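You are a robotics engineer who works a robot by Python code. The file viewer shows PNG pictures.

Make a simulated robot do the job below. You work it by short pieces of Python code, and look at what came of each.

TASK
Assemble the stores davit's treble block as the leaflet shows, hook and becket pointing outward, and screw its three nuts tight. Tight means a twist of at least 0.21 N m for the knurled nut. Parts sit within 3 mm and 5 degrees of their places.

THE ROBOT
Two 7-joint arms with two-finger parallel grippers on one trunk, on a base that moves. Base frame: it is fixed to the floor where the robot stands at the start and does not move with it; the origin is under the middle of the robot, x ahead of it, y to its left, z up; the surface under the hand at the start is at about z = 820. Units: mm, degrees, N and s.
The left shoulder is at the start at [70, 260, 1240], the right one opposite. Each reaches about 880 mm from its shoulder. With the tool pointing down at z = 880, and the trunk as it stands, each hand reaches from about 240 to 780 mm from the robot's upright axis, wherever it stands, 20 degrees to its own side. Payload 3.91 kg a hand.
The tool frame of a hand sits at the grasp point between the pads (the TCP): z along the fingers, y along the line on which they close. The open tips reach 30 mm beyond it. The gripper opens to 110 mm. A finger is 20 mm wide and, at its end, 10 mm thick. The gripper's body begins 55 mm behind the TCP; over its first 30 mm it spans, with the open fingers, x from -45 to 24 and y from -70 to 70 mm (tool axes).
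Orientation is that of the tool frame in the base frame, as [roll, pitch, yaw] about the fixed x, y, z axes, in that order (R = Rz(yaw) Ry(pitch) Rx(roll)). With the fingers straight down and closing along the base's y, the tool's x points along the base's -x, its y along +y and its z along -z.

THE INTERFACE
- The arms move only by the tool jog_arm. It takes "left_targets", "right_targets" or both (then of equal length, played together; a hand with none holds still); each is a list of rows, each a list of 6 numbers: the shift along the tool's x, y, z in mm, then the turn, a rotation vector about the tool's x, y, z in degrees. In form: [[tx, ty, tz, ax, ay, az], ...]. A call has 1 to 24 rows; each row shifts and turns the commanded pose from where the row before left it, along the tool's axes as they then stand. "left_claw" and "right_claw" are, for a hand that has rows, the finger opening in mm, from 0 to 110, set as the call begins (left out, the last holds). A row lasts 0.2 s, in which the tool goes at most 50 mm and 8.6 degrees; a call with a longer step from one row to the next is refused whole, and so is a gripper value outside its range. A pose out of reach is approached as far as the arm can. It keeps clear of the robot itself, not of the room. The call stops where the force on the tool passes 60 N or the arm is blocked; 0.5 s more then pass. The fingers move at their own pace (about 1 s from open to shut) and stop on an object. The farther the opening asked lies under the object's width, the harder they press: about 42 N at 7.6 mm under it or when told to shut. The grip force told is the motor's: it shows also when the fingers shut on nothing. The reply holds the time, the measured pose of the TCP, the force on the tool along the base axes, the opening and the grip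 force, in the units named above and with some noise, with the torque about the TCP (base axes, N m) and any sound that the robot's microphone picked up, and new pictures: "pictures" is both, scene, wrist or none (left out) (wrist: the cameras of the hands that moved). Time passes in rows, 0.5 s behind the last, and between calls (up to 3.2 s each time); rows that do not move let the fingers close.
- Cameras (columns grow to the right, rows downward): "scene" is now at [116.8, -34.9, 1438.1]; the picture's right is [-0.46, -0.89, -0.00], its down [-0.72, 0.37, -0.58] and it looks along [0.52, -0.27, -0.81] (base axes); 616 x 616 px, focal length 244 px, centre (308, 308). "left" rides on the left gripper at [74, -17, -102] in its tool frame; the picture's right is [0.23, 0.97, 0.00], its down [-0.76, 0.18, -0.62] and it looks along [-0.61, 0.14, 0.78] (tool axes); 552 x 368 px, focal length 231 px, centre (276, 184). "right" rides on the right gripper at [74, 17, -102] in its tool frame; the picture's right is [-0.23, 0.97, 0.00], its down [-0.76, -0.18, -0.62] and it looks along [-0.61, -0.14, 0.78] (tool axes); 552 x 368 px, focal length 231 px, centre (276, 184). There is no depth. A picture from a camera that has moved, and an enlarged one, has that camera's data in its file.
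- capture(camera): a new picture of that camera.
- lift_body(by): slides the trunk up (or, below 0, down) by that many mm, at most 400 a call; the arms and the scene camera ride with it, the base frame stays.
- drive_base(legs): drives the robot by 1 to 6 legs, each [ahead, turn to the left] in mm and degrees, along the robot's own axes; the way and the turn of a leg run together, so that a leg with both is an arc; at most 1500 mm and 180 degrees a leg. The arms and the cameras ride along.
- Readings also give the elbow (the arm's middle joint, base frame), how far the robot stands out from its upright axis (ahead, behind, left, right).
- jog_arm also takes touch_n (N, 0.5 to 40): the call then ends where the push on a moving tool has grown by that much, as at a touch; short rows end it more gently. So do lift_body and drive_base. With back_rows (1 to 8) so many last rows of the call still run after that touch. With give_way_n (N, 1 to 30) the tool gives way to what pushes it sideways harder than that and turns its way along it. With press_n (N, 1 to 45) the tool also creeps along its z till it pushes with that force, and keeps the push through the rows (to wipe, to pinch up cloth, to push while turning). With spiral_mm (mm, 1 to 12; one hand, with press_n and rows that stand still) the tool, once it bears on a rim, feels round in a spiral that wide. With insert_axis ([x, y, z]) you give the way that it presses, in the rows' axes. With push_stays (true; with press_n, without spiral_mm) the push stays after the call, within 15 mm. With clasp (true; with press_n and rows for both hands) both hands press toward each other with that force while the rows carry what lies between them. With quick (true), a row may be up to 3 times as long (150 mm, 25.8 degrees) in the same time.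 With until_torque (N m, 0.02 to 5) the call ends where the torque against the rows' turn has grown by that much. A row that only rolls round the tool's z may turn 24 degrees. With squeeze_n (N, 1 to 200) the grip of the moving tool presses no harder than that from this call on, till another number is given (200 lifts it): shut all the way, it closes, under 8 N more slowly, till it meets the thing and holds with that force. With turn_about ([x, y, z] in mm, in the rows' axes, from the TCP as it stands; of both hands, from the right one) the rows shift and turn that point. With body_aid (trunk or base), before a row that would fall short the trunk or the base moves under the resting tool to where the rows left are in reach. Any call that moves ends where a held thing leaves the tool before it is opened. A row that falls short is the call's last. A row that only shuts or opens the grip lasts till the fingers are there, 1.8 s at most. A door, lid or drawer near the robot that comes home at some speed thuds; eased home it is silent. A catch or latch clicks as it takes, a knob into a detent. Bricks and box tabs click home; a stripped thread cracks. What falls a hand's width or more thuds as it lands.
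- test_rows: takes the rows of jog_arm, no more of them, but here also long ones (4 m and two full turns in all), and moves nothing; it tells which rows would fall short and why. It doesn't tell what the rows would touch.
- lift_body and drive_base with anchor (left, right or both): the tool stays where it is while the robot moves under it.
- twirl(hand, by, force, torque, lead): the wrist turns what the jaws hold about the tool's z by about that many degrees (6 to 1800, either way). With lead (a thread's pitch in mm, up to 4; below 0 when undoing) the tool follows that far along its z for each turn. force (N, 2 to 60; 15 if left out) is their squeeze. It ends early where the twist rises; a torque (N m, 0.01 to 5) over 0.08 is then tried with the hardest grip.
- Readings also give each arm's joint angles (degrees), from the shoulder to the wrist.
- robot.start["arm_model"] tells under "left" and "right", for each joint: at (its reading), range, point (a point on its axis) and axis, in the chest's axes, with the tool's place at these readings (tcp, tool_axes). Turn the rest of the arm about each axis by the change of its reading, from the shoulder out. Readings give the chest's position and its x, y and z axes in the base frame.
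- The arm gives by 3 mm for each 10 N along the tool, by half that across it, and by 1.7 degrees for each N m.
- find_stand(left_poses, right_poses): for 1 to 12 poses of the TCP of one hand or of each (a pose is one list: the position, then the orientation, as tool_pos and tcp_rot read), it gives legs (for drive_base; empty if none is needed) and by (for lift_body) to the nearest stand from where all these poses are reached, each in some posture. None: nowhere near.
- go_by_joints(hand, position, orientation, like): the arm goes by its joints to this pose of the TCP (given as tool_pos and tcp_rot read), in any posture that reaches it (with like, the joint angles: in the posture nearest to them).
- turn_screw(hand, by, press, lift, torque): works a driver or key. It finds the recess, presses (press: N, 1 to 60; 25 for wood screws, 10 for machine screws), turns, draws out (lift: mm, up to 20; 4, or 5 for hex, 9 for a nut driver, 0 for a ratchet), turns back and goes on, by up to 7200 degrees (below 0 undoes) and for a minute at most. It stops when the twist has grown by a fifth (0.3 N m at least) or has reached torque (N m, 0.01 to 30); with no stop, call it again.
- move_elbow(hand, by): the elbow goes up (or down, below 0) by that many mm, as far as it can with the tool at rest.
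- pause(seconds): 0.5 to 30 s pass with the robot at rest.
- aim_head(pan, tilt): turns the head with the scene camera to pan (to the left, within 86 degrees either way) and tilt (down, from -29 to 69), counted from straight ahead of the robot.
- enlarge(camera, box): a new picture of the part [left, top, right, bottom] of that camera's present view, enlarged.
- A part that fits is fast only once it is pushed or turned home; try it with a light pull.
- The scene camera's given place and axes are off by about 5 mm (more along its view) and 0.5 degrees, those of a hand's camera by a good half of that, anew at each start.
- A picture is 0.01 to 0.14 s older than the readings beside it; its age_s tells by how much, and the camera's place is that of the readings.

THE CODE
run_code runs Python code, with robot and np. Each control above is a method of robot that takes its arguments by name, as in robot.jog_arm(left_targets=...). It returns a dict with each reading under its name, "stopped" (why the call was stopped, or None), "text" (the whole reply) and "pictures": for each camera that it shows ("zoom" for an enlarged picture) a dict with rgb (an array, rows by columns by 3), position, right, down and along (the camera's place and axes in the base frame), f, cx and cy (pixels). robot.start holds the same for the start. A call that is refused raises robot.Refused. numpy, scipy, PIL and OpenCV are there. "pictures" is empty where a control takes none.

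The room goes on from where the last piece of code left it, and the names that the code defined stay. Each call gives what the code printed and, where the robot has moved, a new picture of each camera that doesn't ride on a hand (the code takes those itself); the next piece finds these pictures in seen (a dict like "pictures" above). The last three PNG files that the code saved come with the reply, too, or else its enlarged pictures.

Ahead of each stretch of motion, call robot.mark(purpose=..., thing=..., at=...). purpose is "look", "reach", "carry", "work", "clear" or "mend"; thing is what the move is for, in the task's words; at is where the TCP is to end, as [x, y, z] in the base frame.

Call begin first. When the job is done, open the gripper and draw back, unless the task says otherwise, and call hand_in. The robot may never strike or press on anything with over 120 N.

Request:
begin()

```text
The code runs in /workdir/runs/start0.
time_s: 0.0
left_tool_pos: [486.8, -37.2, 1173.6]
left_tcp_rot: [179.9, 0.0, -180.0]
left_wrist_force: [0.5, 0.5, -0.3]
left_moment: [-0.03, 0.0, -0.01]
left_gripper_width: 110.0
left_finger_force: 0.0
left_joint angles: [133.9, -8.4, -118.0, 86.5, -56.8, 45.2, -172.4]
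left_elbow: [346.7, 176.0, 1487.7]
right_tool_pos: [349.9, -522.4, 1157.0]
right_tcp_rot: [-180.0, 0.0, 180.0]
right_wrist_force: [0.6, 0.4, 0.1]
right_moment: [-0.02, 0.03, -0.02]
right_gripper_width: 109.9
right_finger_force: 0.0
right_joint angles: [-3.2, 123.0, 7.6, 118.4, -75.9, 30.3, 125.4]
right_elbow: [110.9, -572.3, 1446.0]
trunk travel left (down, up): [-750.0, 190.0]
robot x, y, heading: [-3.1, -2.4, 0.1]
stands out: [535.0, 284.0, 324.0, 659.0]
chest position: [-0.6, -0.5, 1240.5]
chest axes: [[1.0, 0.0, -0.0001], [0.0, 1.0, 0.0003], [0.0001, -0.0003, 1.0]]
head pan, tilt: [-27.4, 54.2]
at 0 s; pictures: scene
```

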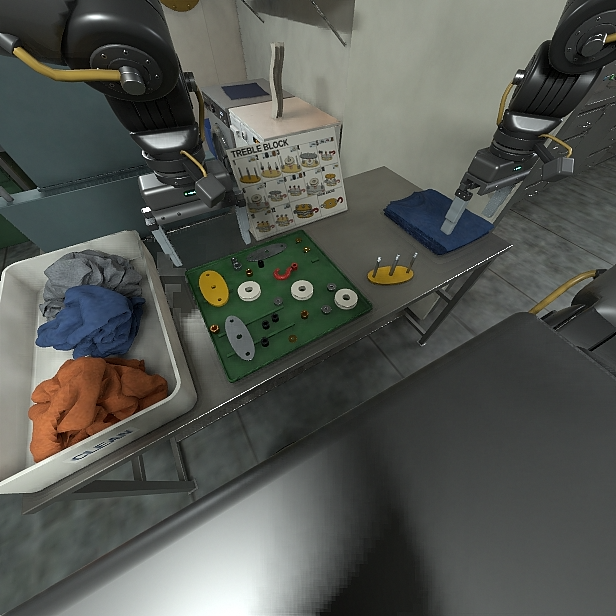

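```python
from PIL import Image
import numpy as np, json
def save(p,name,scale=1):
    im=Image.fromarray(np.asarray(p['rgb']).astype(np.uint8))
    if scale!=1: im=im.resize((int(im.width*scale),int(im.height*scale)),Image.LANCZOS)
    im.save(name); return im
print(robot.start.keys())
print({k:(v if k!='rgb' else v.shape) for k,v in robot.start['pictures']['scene'].items()})
r=robot.enlarge(camera='scene',box=[225,120,355,250]); save(r['pictures']['zoom'],'leaf.png')
print({k:(v if k!='rgb' else v.shape) for k,v in r['pictures']['zoom'].items()})
r=robot.enlarge(camera='scene',box=[180,220,380,390]); save(r['pictures']['zoom'],'mat.png')
r=robot.enlarge(camera='scene',box=[340,220,440,320]); save(r['pictures']['zoom'],'base.png')
print(json.dumps(robot.start['arm_model'],default=str))
```

```text
dict_keys(['stopped', 'text', 'time_s', 'left_tool_pos', 'left_tcp_rot', 'left_wrist_force', 'left_moment', 'left_gripper_width', 'left_finger_force', 'left_joint angles', 'left_elbow', 'right_tool_pos', 'right_tcp_rot', 'right_wrist_force', 'right_moment', 'right_gripper_width', 'right_finger_force', 'right_joint angles', 'right_elbow', 'trunk travel left (down, up)', 'robot x, y, heading', 'stands out', 'chest position', 'chest axes', 'head pan, tilt', 'pictures', 'arm_model'])
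{'position': array([ 116.8,  -34.9, 1438.1]), 'right': array([-4.608e-01, -8.875e-01, -2.000e-04]), 'down': array([-0.7199,  0.3739, -0.5847]), 'along': array([ 0.519 , -0.2693, -0.8112]), 'f': 244.5, 'cx': 308.0, 'cy': 308.0, 'age_s': 0.028, 'rgb': (616, 616, 3)}
{'position': array([ 116.8,  -34.9, 1438.1]), 'right': array([-4.608e-01, -8.875e-01, -2.000e-04]), 'down': array([-0.7199,  0.3739, -0.5847]), 'along': array([ 0.519 , -0.2693, -0.8112]), 'f': 1158.7, 'cx': 393.3, 'cy': 890.8, 'age_s': 0.028, 'rgb': (616, 616, 3)}
{"left": {"at": [133.86, -8.43, -117.97, 86.51, -56.81, 45.25, -172.39], "range": [[-66.0, 170.0], [-23.0, 147.0], [-147.0, 147.0], [2.0, 144.0], [-84.0, 84.0], [-115.0, 115.0], [-172.0, 172.0]], "point": [[69.8, 188.1, 0.0], [69.8, 260.5, 0.0], [150.8, 243.9, 77.8], [346.9, 178.0, 246.2], [432.2, -29.4, 178.8], [486.8, -36.7, 124.3], [486.8, -36.7, 69.3]], "axis": [[0.0, -1.0, 0.0003], [-0.693, 0.0002, 0.7209], [-0.7131, 0.1465, -0.6856], [0.6617, 0.4637, -0.5892], [-0.6977, 0.093, -0.7103], [0.1324, 0.9912, -0.0003], [-0.0002, 0.0003, 1.0]], "slides": [false, false, false, false, false, false, false], "tcp": [486.9, -36.8, -65.7], "tool_axes": [[-1.0, -0.0001, -0.0002], [-0.0001, 1.0, -0.0003], [0.0002, -0.0003, -1.0]]}, "right": {"at": [-3.21, 123.0, 7.56, 118.36, -75.91, 30.3, 125.38], "range": [[-66.0, 170.0], [-23.0, 147.0], [-147.0, 147.0], [2.0, 144.0], [-84.0, 84.0], [-115.0, 115.0], [-172.0, 172.0]], "point": [[69.8, -187.5, 0.1], [69.8, -259.8, 0.2], [73.3, -355.0, 61.9], [112.2, -574.9, 207.7], [327.8, -489.7, 174.6], [350.4, -521.6, 107.6], [350.4, -521.6, 52.6]], "axis": [[0.0, -1.0, 0.0003], [-0.9984, 0.0, 0.0558], [0.0304, -0.8385, 0.544], [-0.0848, 0.5401, 0.8373], [0.4998, -0.7039, 0.5047], [0.8154, 0.579, 0.0], [0.0002, -0.0003, -1.0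]], "slides": [false, false, false, false, false, false, false], "tcp": [350.4, -521.6, -82.4], "tool_axes": [[-1.0, 0.0, -0.0002], [0.0, 1.0, -0.0003], [0.0002, -0.0003, -1.0]]}}
at 0 s; pictures: leaf.png, mat.png, base.png
```

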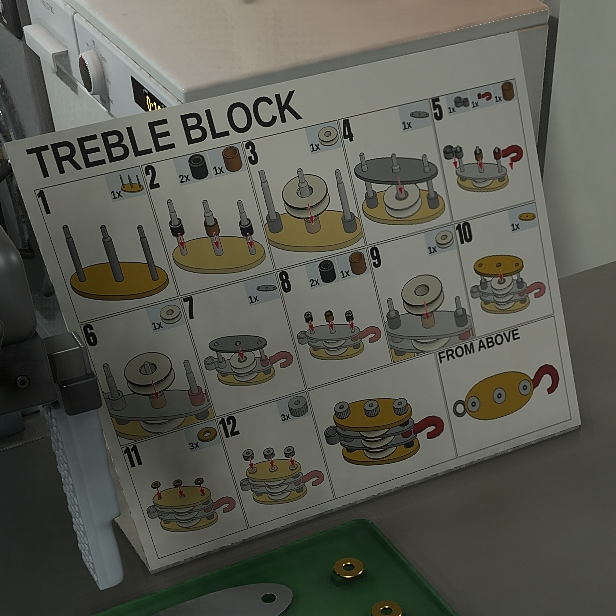

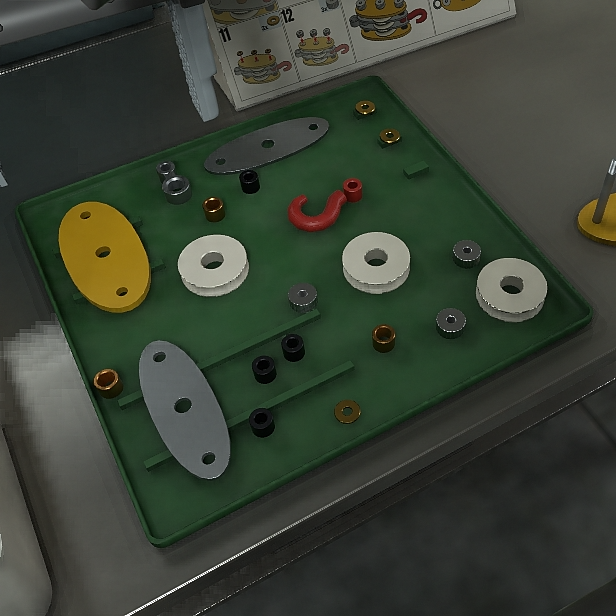

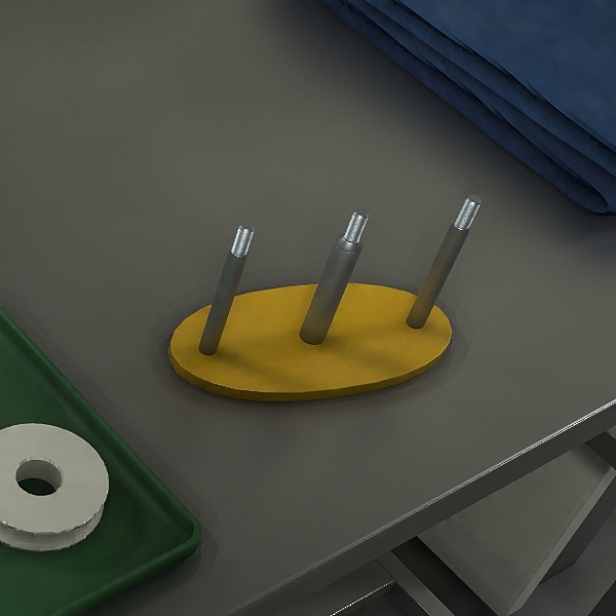

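```python
def zoom(cam,box,name=None,scale=1):
    r=robot.enlarge(camera=cam,box=list(box)); p=r['pictures']['zoom']
    if name: save(p,name,scale)
    return p
z1=zoom('scene',[230,145,290,205],'l1.png',1.6)
z2=zoom('scene',[280,132,345,197],'l2.png',1.6)
z3=zoom('scene',[240,180,305,245],'l3.png',1.6)
```

```text
at 0 s; pictures: l1.png, l2.png, l3.png
```

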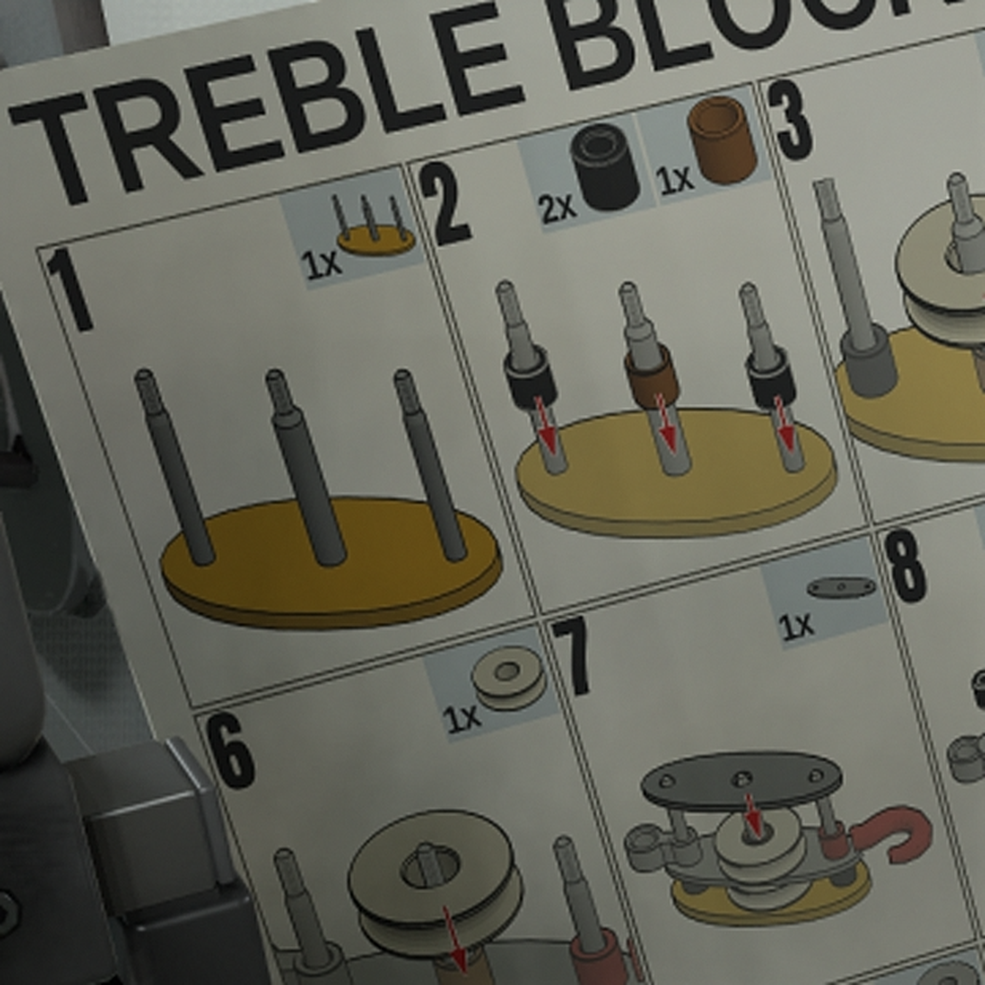

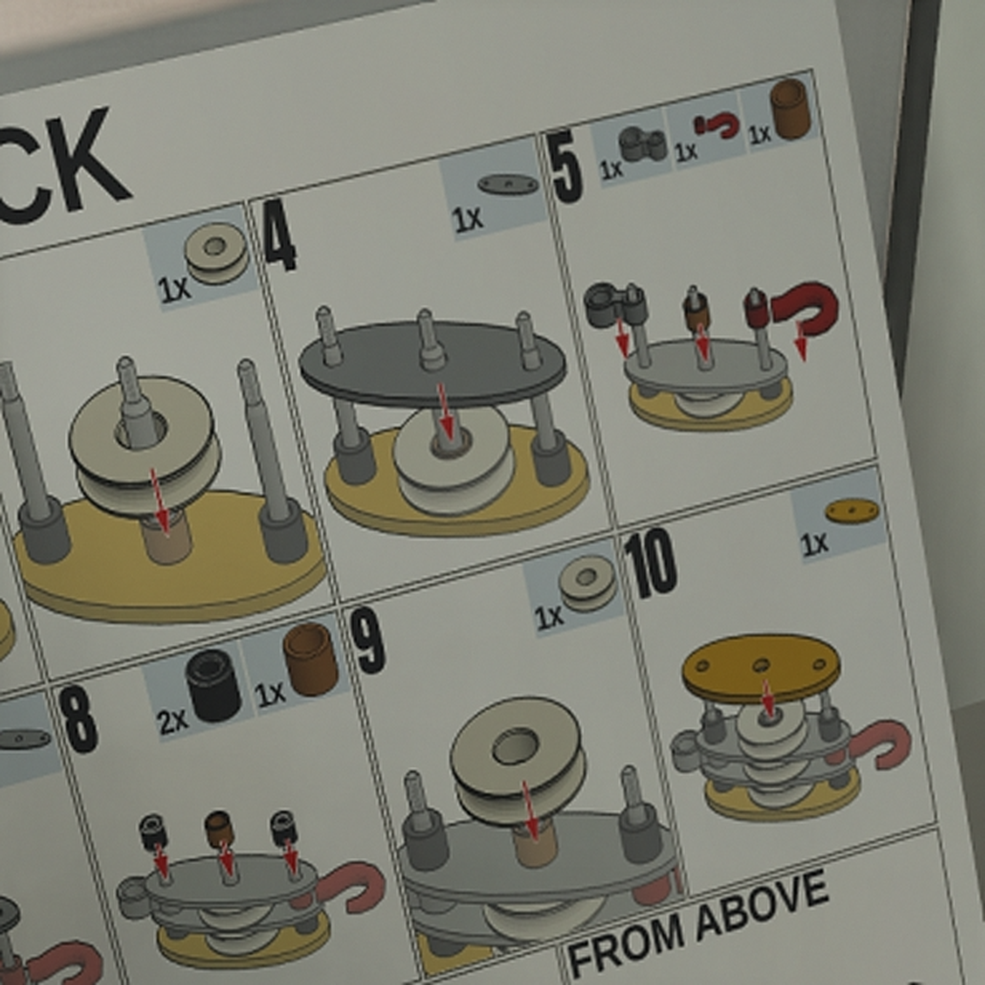

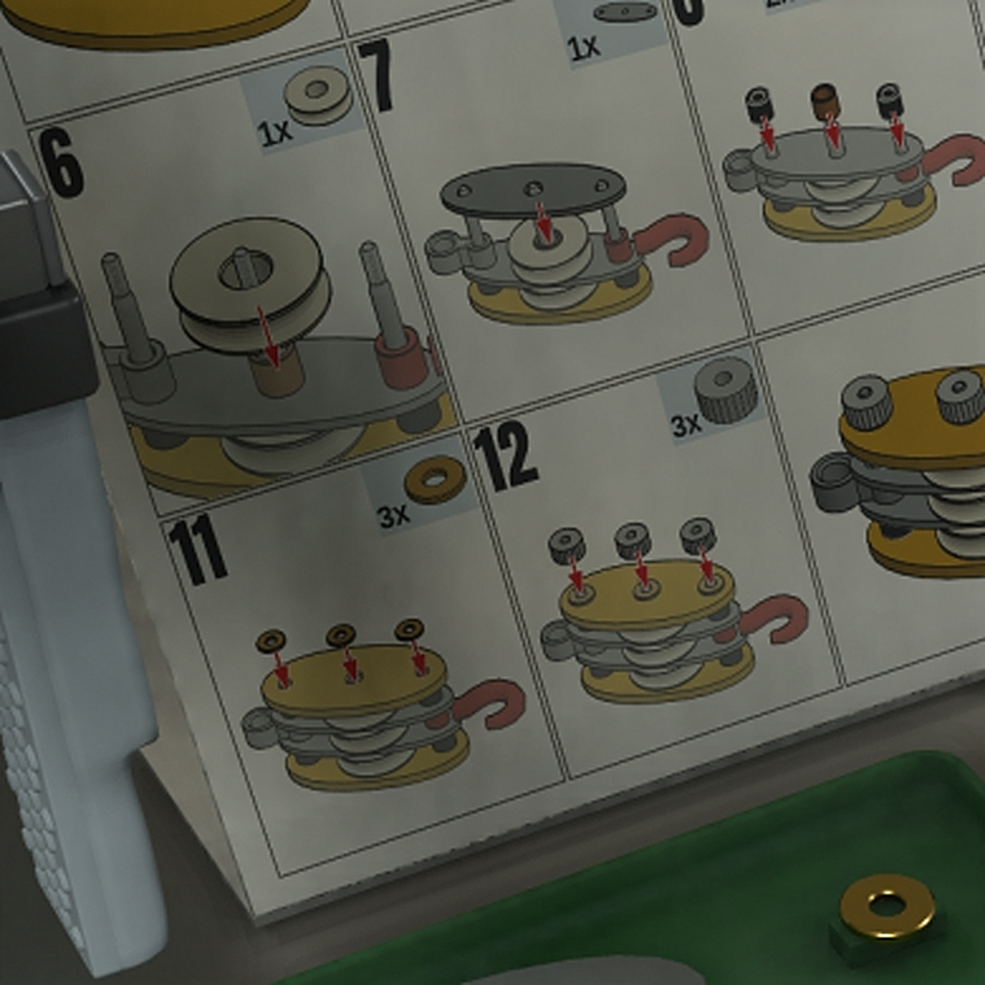

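```python
z4=zoom('scene',[290,172,350,232],'l4.png',1.6)
L0=robot.capture(camera='left')['pictures']['left']; save(L0,'L0.png',2)
R0=robot.capture(camera='right')['pictures']['right']; save(R0,'R0.png',2)
```

```text
at 0 s; pictures: l4.png, L0.png, R0.png
```

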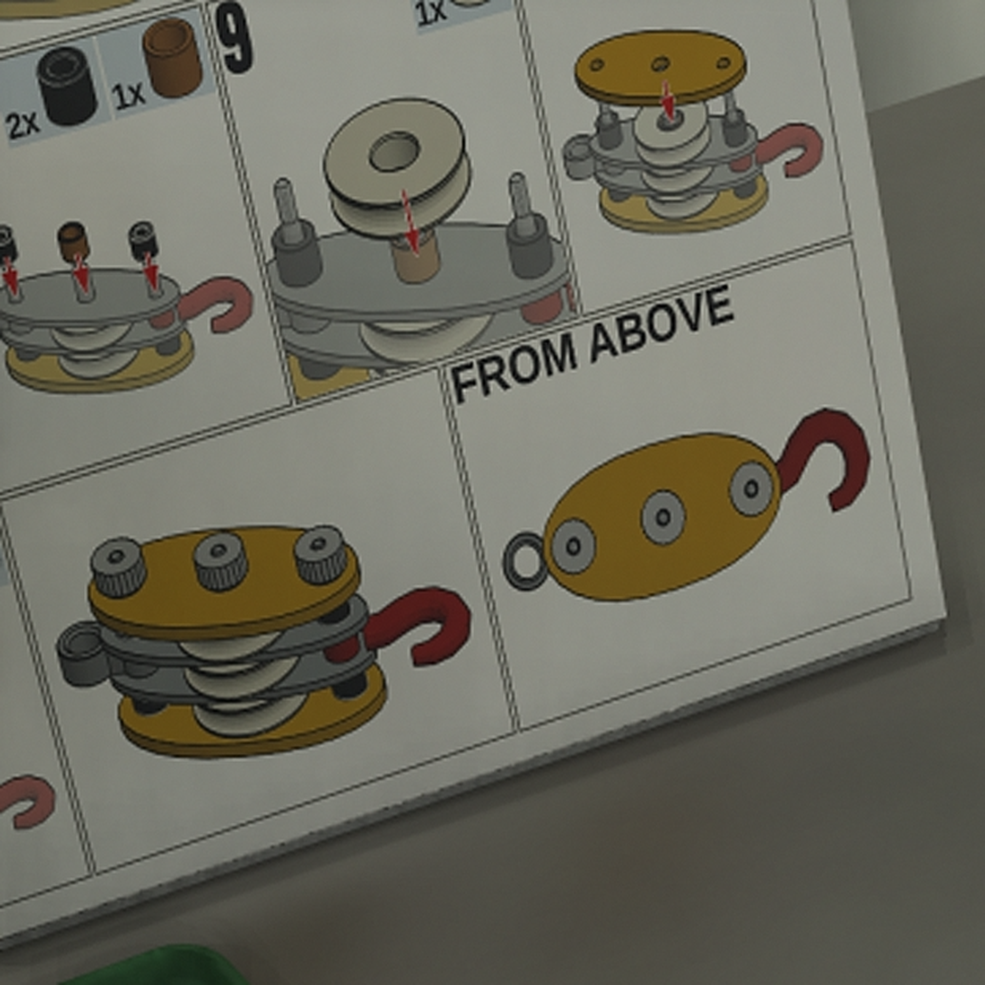

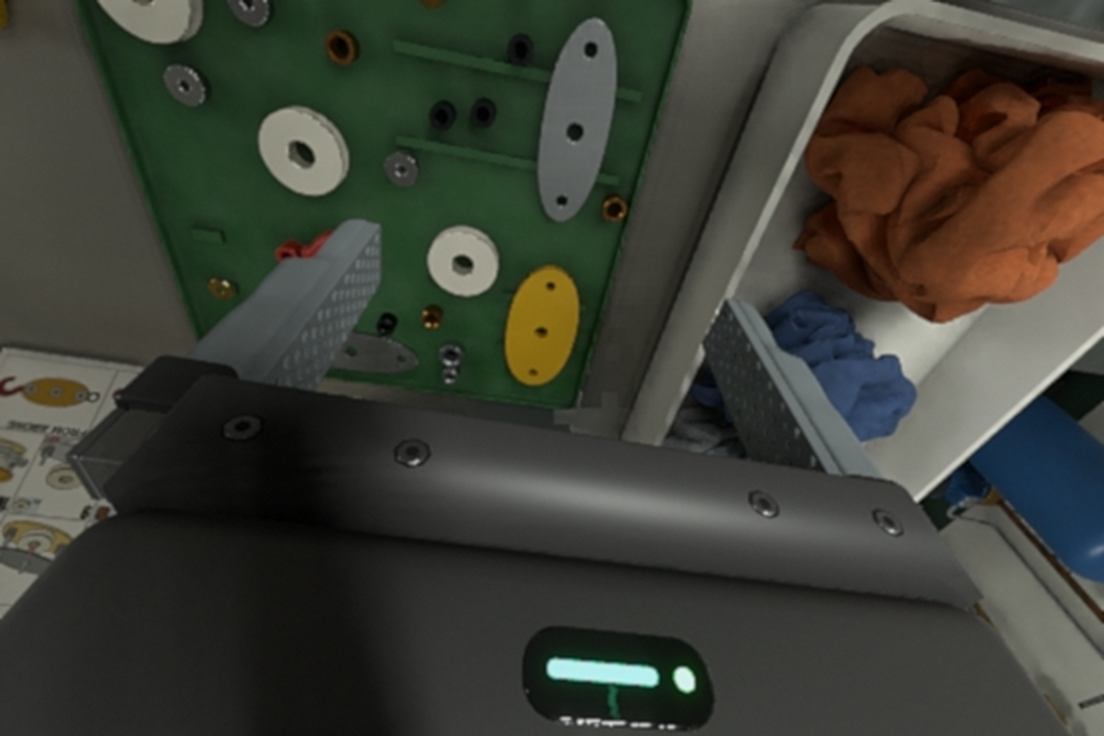

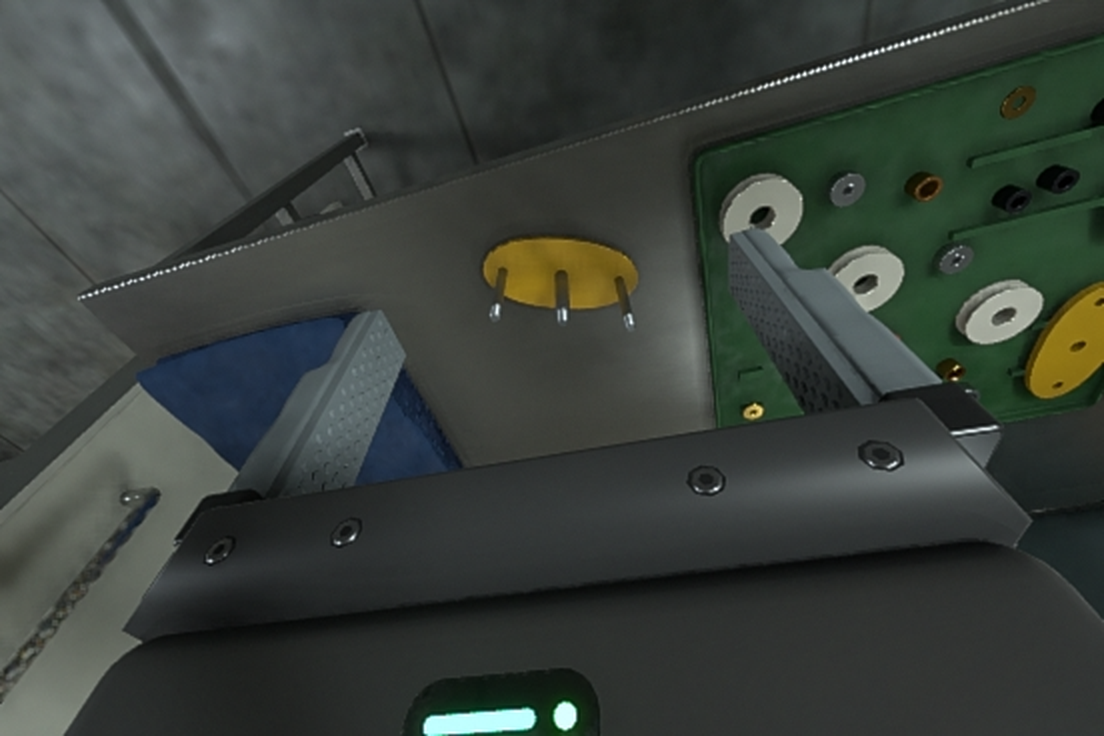

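```python
S={}
S['a']=zoom('scene',[190,240,280,330],'sa.png',1.7)
S['b']=zoom('scene',[250,225,340,315],'sb.png',1.7)
S['c']=zoom('scene',[200,295,290,385],'sc.png',1.7)
```

```text
at 0 s; pictures: sa.png, sb.png, sc.png
```

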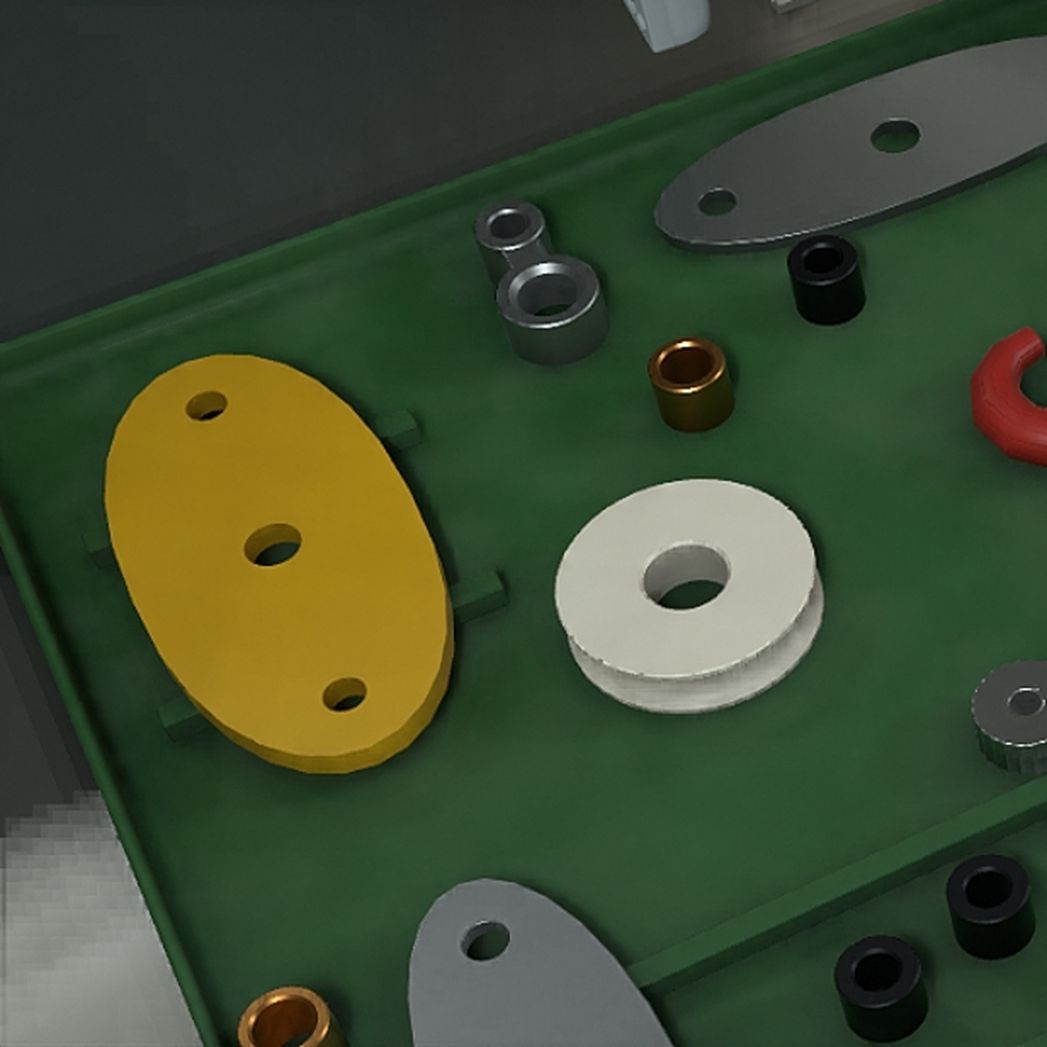

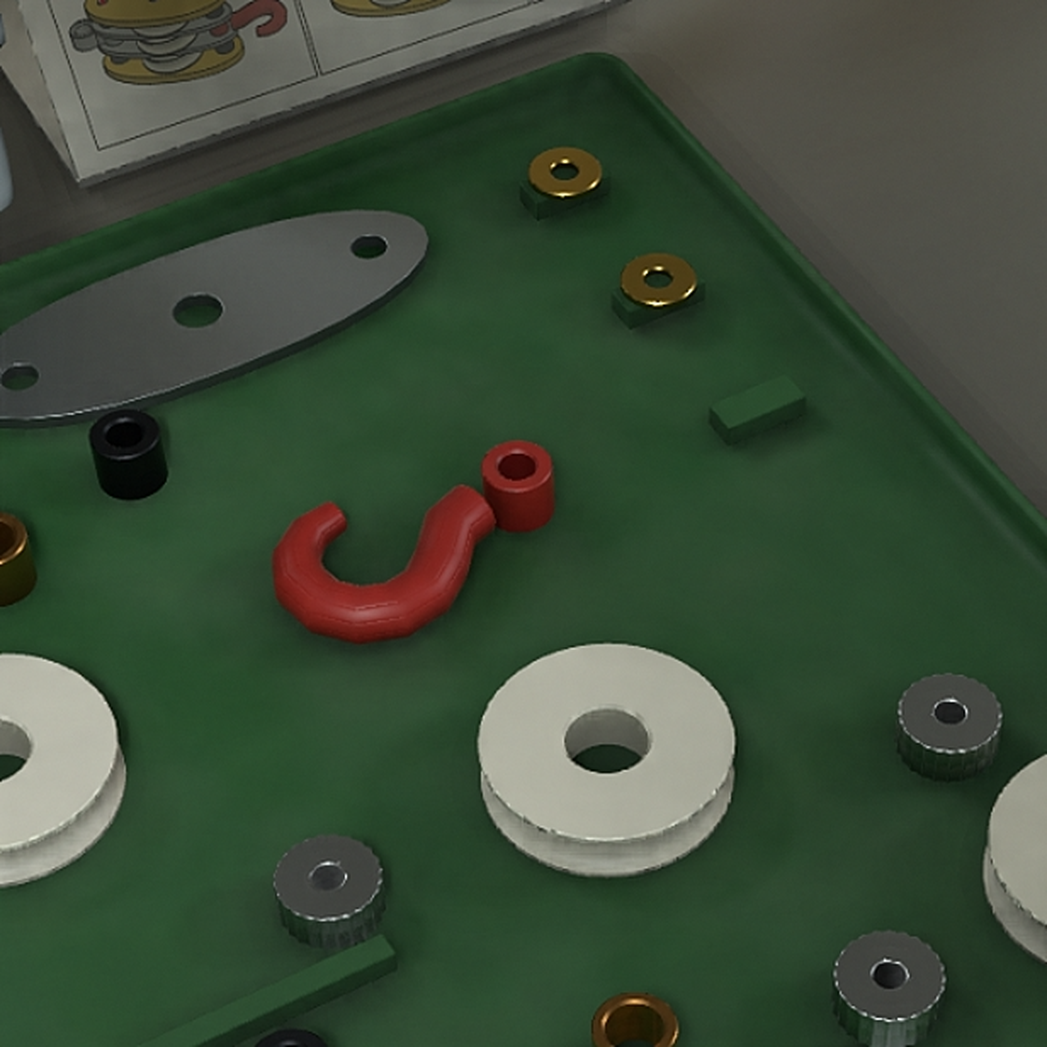

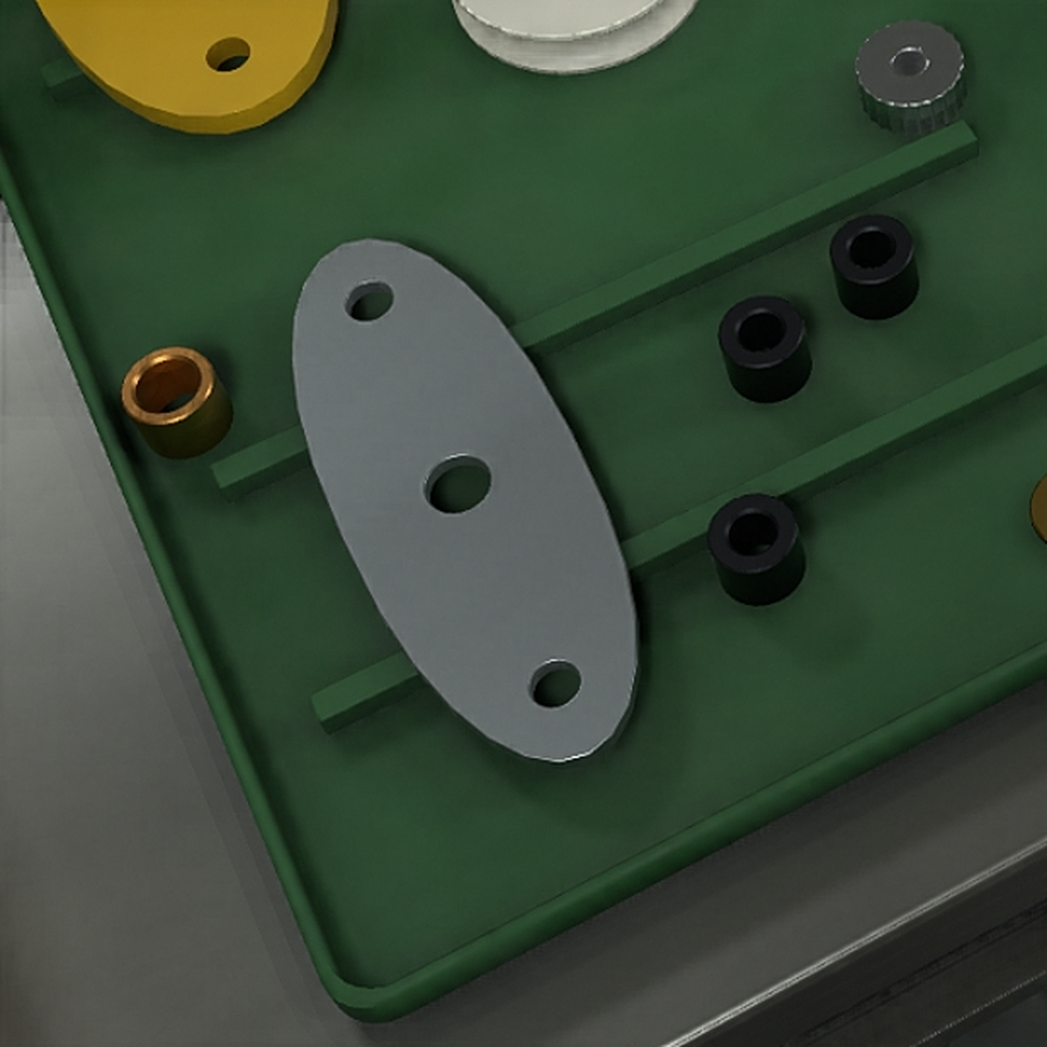

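```python
S['d']=zoom('scene',[275,270,365,360],'sd.png',1.7)
S['e']=zoom('scene',[355,235,425,305],'se.png',1.7)
Rz=zoom('right',[230,105,330,172],'rz.png',2)
```

```text
at 0 s; pictures: sd.png, se.png, rz.png
```

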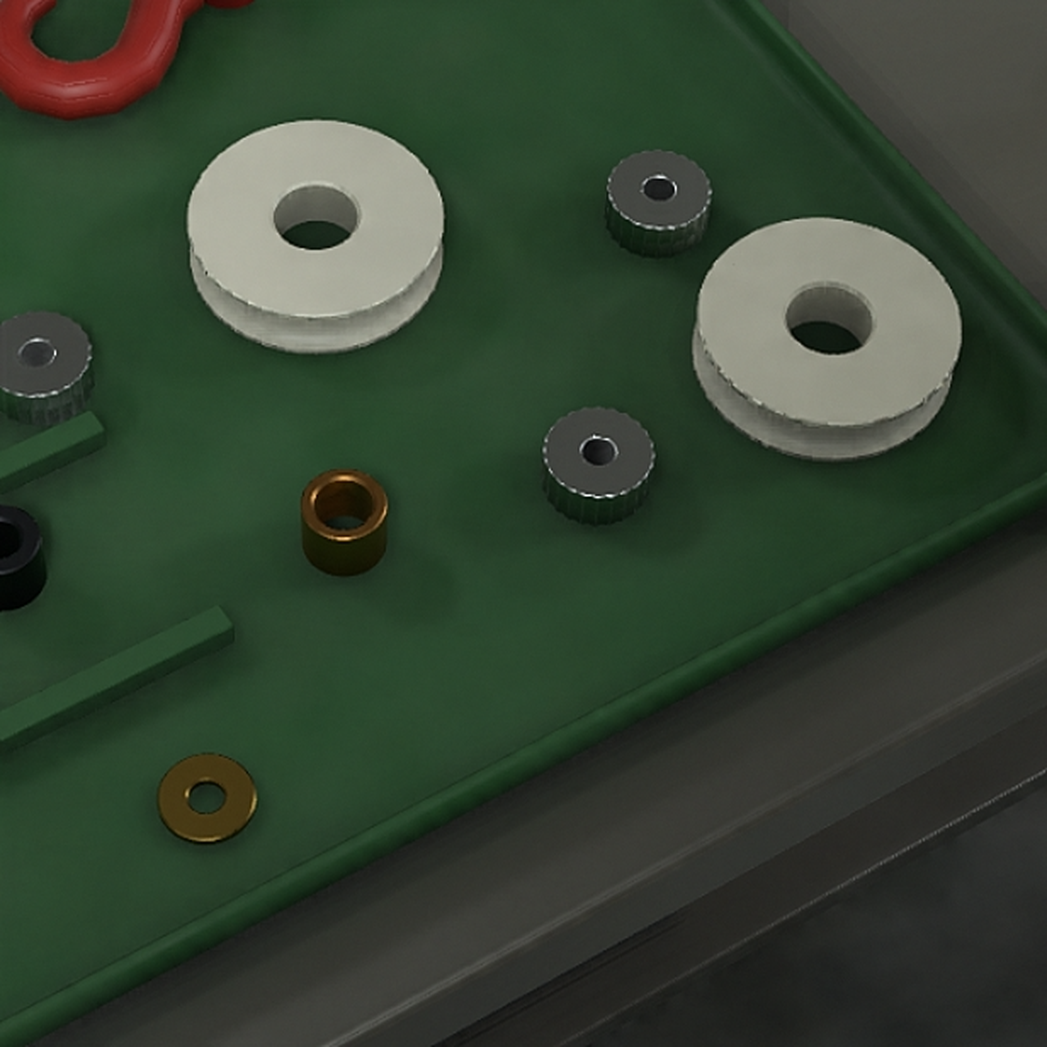

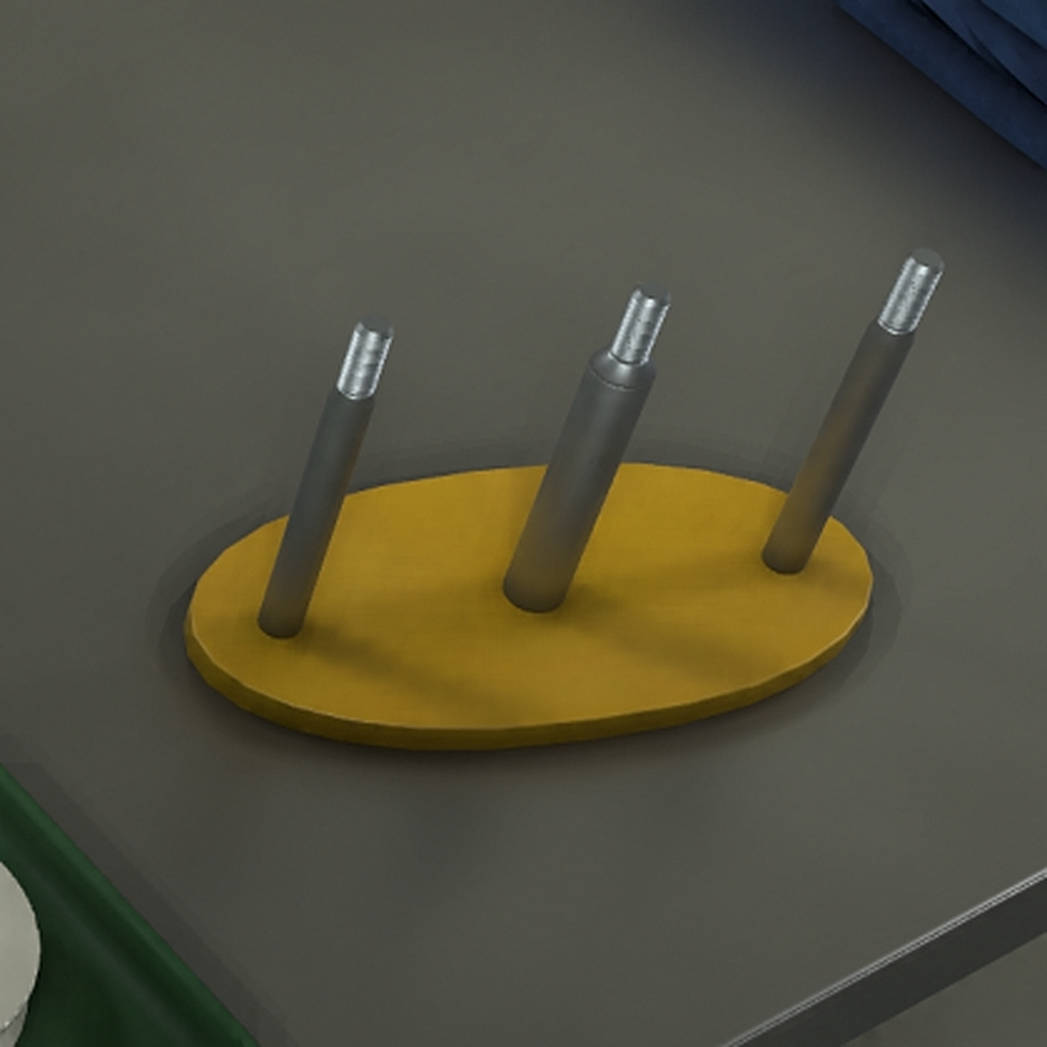

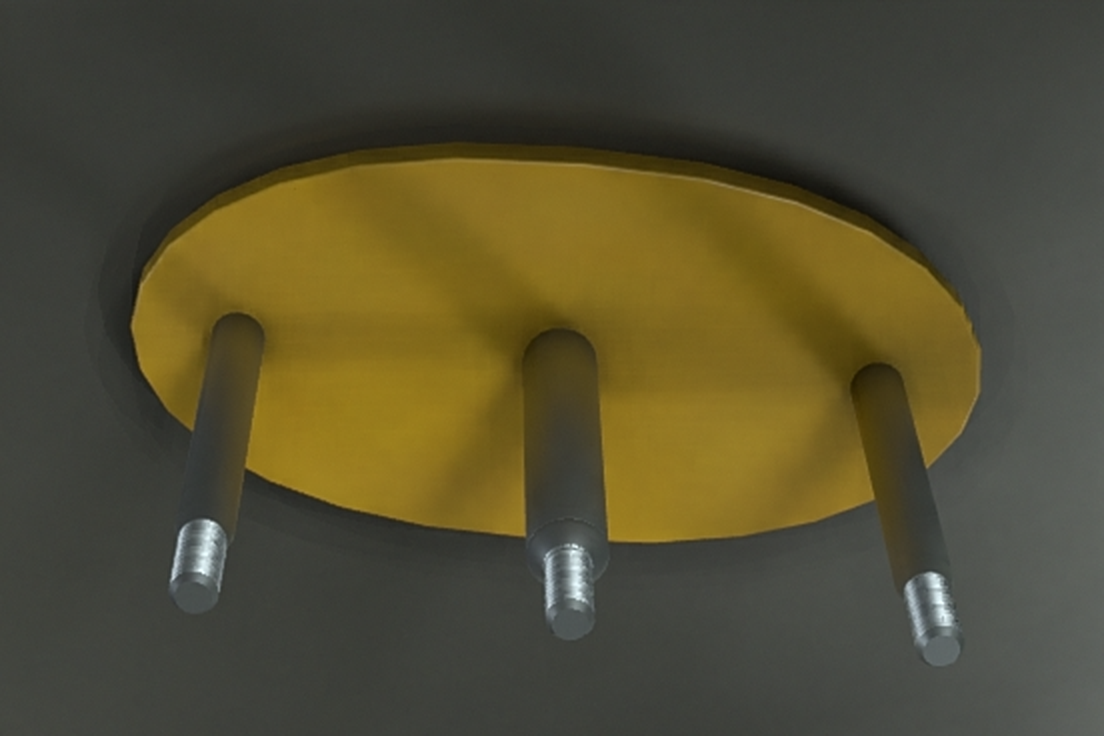

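```python
def ray(p,u,v,s=1):
    d=np.array(p['along'])+np.array(p['right'])*(u/s-p['cx'])/p['f']+np.array(p['down'])*(v/s-p['cy'])/p['f']
    return np.array(p['position'],float),d/np.linalg.norm(d)
def onz(p,u,v,z,s=1):
    o,d=ray(p,u,v,s); return o+d*(z-o[2])/d[2]
def proj(p,X,s=1):
    X=np.asarray(X,float)-np.array(p['position']); z=X@np.array(p['along'])
    return np.stack([(p['cx']+p['f']*(X@np.array(p['right']))/z)*s,(p['cy']+p['f']*(X@np.array(p['down']))/z)*s],-1)
def tri(rays):
    A=np.zeros((3,3));b=np.zeros(3)
    for o,d in rays:
        M=np.eye(3)-np.outer(d,d);A+=M;b+=M@o
    X=np.linalg.solve(A,b)
    return X,[float(np.linalg.norm(np.cross(X-o,d))) for o,d in rays]
np.set_printoptions(precision=2,suppress=True,linewidth=150)
for a,b in [((373,326),(940,650)),((652,293),(571,625)),((926,258),(194,597))]:
    print(tri([ray(S['e'],*a,1.7),ray(Rz,*b,2)]))
for a,b in [((282,622),(877,383)),((536,590),(560,357)),((785,558),(238,333))]:
    print(tri([ray(S['e'],*a,1.7),ray(Rz,*b,2)]))
Lz1=zoom('left',[60,0,225,110],'Lz1.png',2)
Lz2=zoom('left',[165,0,330,110],'Lz2.png',2)
Lz3=zoom('left',[160,95,325,205],'Lz3.png',2)
```

```text
(array([ 513.19, -488.39,  923.98]), [1.8509413226063112, 1.850941322606493])
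(array([ 494.09, -544.12,  925.31]), [1.594724310815168, 1.5947243108152764])
(array([ 474.97, -599.48,  926.93]), [1.801624386145997, 1.801624386145891])
(array([ 511.93, -488.16,  837.71]), [2.0293279590480457, 2.0293279590478237])
(array([ 493.  , -543.85,  838.65]), [2.0768494557965766, 2.076849455796769])
(array([ 474.68, -599.55,  839.24]), [2.060831734913663, 2.060831734913736])
at 0 s; pictures: Lz1.png, Lz2.png, Lz3.png
```

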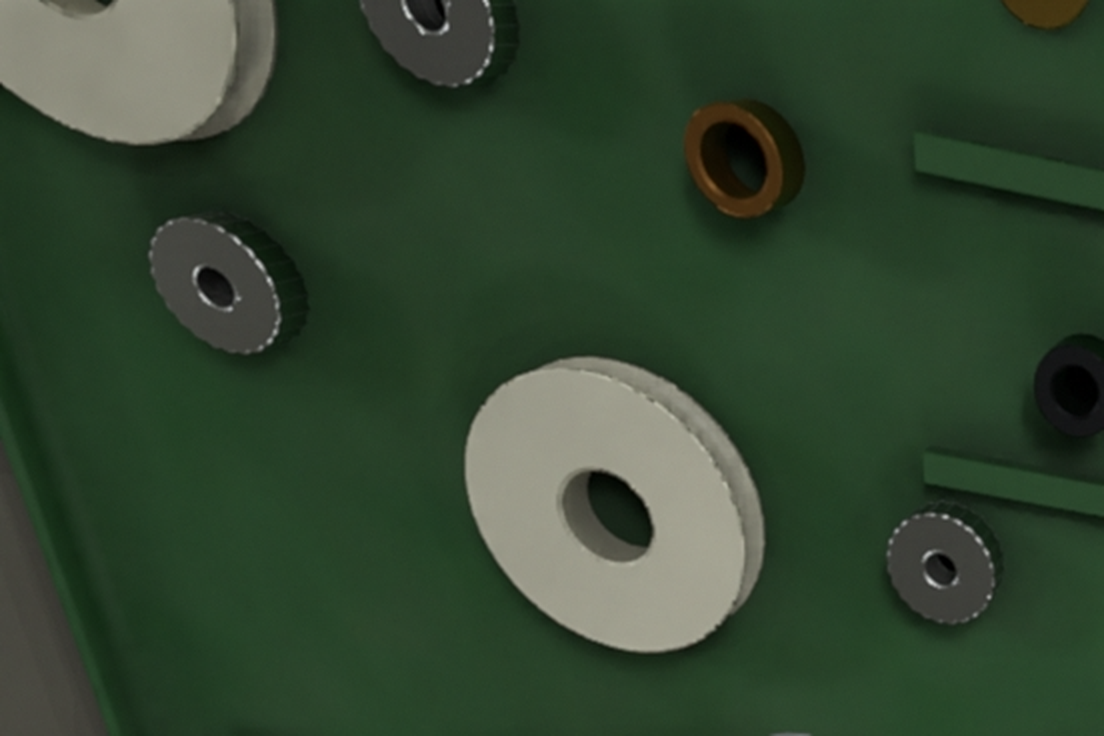

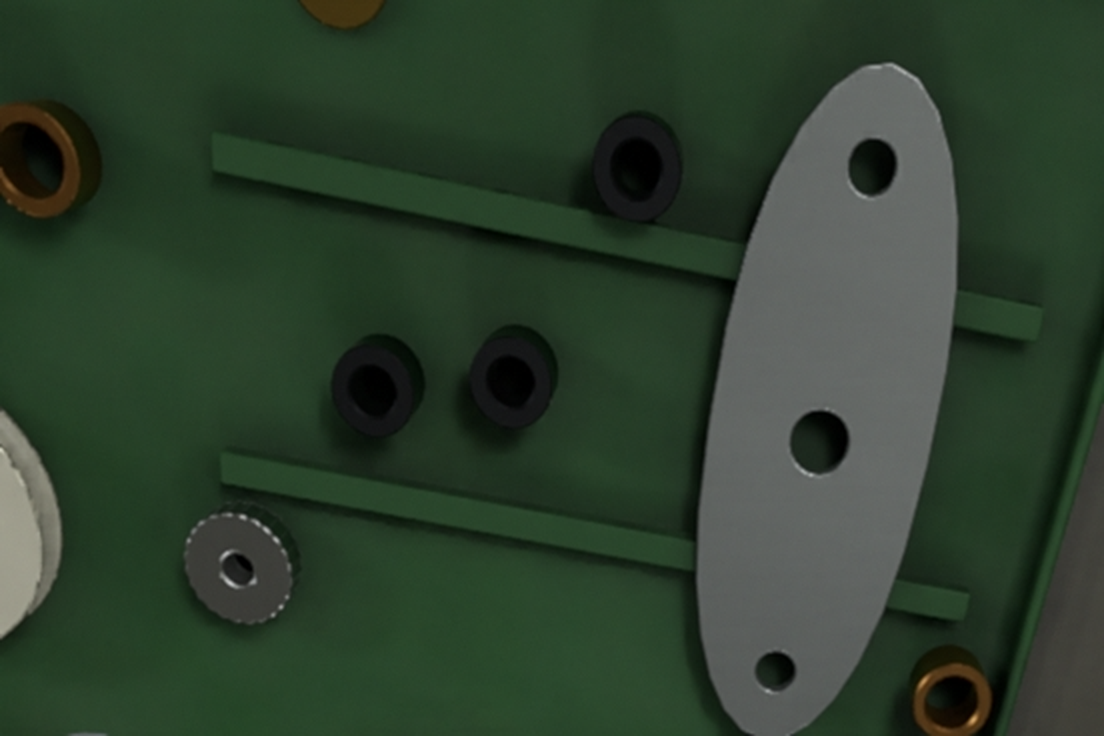

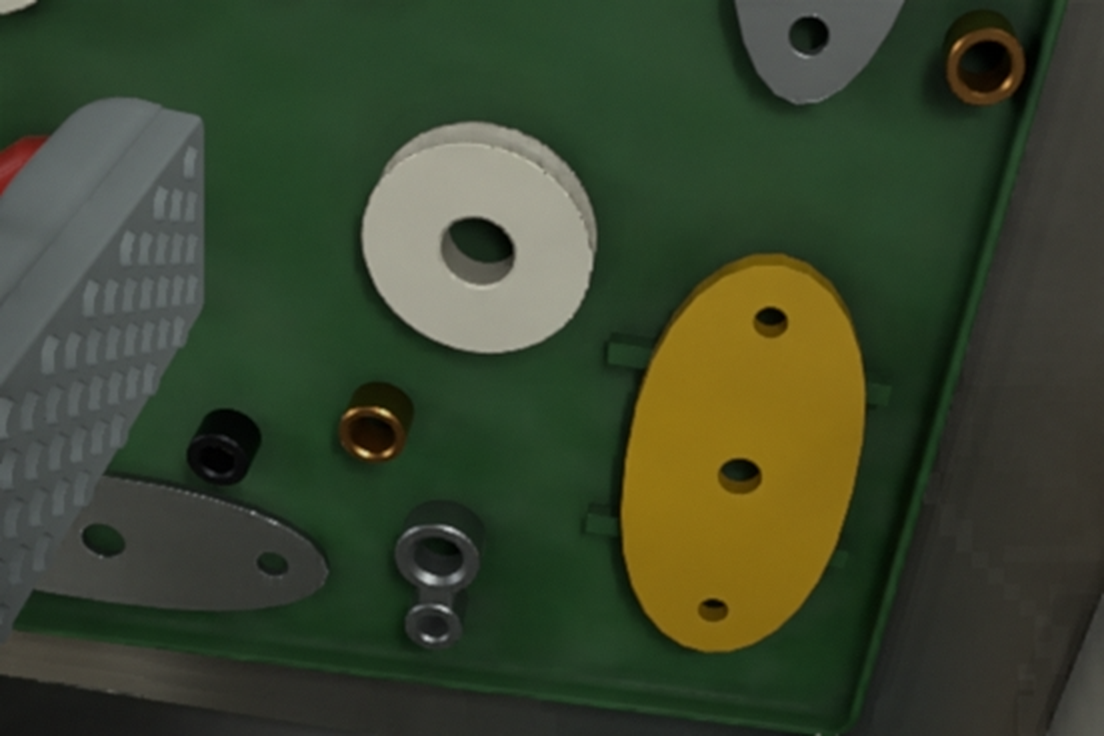

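```python
Rz1=zoom('right',[350,70,470,150],'Rz1.png',2)
Rz2=zoom('right',[432,35,552,115],'Rz2.png',2)
Rz3=zoom('right',[420,115,552,203],'Rz3.png',2)
obs={
'sheaveA':[(S['d'],829,318,1.7)],
'sheaveB':[(S['d'],317,215,1.7),(Lz1,605,515,2)],
'sheaveC':[(S['a'],686,575,1.7),(Lz3,478,250,2)],
'nut1':[(S['d'],658,187,1.7),(Lz1,215,287,2)],
'nut2':[(S['d'],599,450,1.7),(Lz1,426,11,2)],
'nut3':[(S['b'],328,876,1.7),(Lz1,939,569,2)],
'bush1':[(S['d'],345,504,1.7),(Lz1,734,160,2)],
'bush2':[(S['a'],688,369,1.7),(Lz3,372,433,2)],
'bush3':[(S['c'],169,385,1.7),(Lz3,985,66,2)],
'sp1':[(S['c'],872,249,1.7),(Lz2,372,391,2)],
'sp2':[(S['c'],762,331,1.7),(Lz2,510,381,2)],
'sp3':[(S['c'],753,532,1.7),(Lz2,634,170,2)],
'sp4':[(S['a'],824,260,1.7),(Lz3,218,458,2)],
'p1a':[(S['c'],555,683,1.7),(Lz2,872,167,2)],
'p1b':[(S['c'],457,484,1.7),(Lz2,819,442,2)],
'p1c':[(S['c'],369,300,1.7),(Lz2,775,671,2)],
'p2a':[(S['a'],717,201,1.7),(Lz3,272,564,2)],
'p2b':[(S['a'],895,135,1.7),(Lz3,103,540,2)],
'ya':[(S['a'],345,694,1.7),(Lz3,771,322,2)],
'yb':[(S['a'],272,545,1.7),(Lz3,740,476,2)],
'yc':[(S['a'],206,406,1.7),(Lz3,713,610,2)],
'beckEye':[(S['a'],547,291,1.7),(Lz3,437,556,2)],
'beckBoss':[(S['a'],509,226,1.7),(Lz3,433,626,2)],
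}
for k,v in obs.items():
    if len(v)>1:
        X,e=tri([ray(*o) for o in v]); print(k,X,np.round(e,1))
```

```text
sheaveB [ 562.49 -243.43  855.83] [3.2 3.2]
sheaveC [626.98 -95.14 866.94] [1.9 1.9]
nut1 [ 532.93 -332.32  849.25] [3.6 3.6]
nut2 [ 466.14 -275.25  846.7 ] [3.4 3.4]
nut3 [ 556.41 -159.63  854.4 ] [2.5 2.5]
bush1 [ 477.53 -208.29  853.31] [3.2 3.2]
bush2 [ 696.13 -120.45  868.16] [1.9 1.9]
bush3 [545.14  33.47 859.83] [0.6 0.6]
sp1 [ 505.97 -128.01  856.42] [2.4 2.4]
sp2 [495.92 -95.33 857.28] [2.2 2.2]
sp3 [447.85 -73.78 854.31] [1.9 1.9]
sp4 [ 715.35 -167.6   870.83] [2.9 2.9]
p1a [435.25 -20.87 850.17] [1.6 1.6]
p1b [492.69 -17.83 852.65] [1.2 1.2]
p1c [548.98 -15.17 856.55] [1. 1.]
p2a [ 757.28 -150.27  866.82] [2.4 2.4]
p2b [ 767.12 -208.4   859.3 ] [3.1 3.1]
ya [631.18  -6.31 865.25] [0.7 0.7]
yb [684.62  -3.58 869.62] [0.1 0.1]
yc [735.55  -1.3  875.66] [0.3 0.3]
beckEye [728.7  -94.33 881.87] [1.3 1.3]
beckBoss [757.22 -92.76 883.04] [1.3 1.3]
at 0 s; pictures: Rz1.png, Rz2.png, Rz3.png
```

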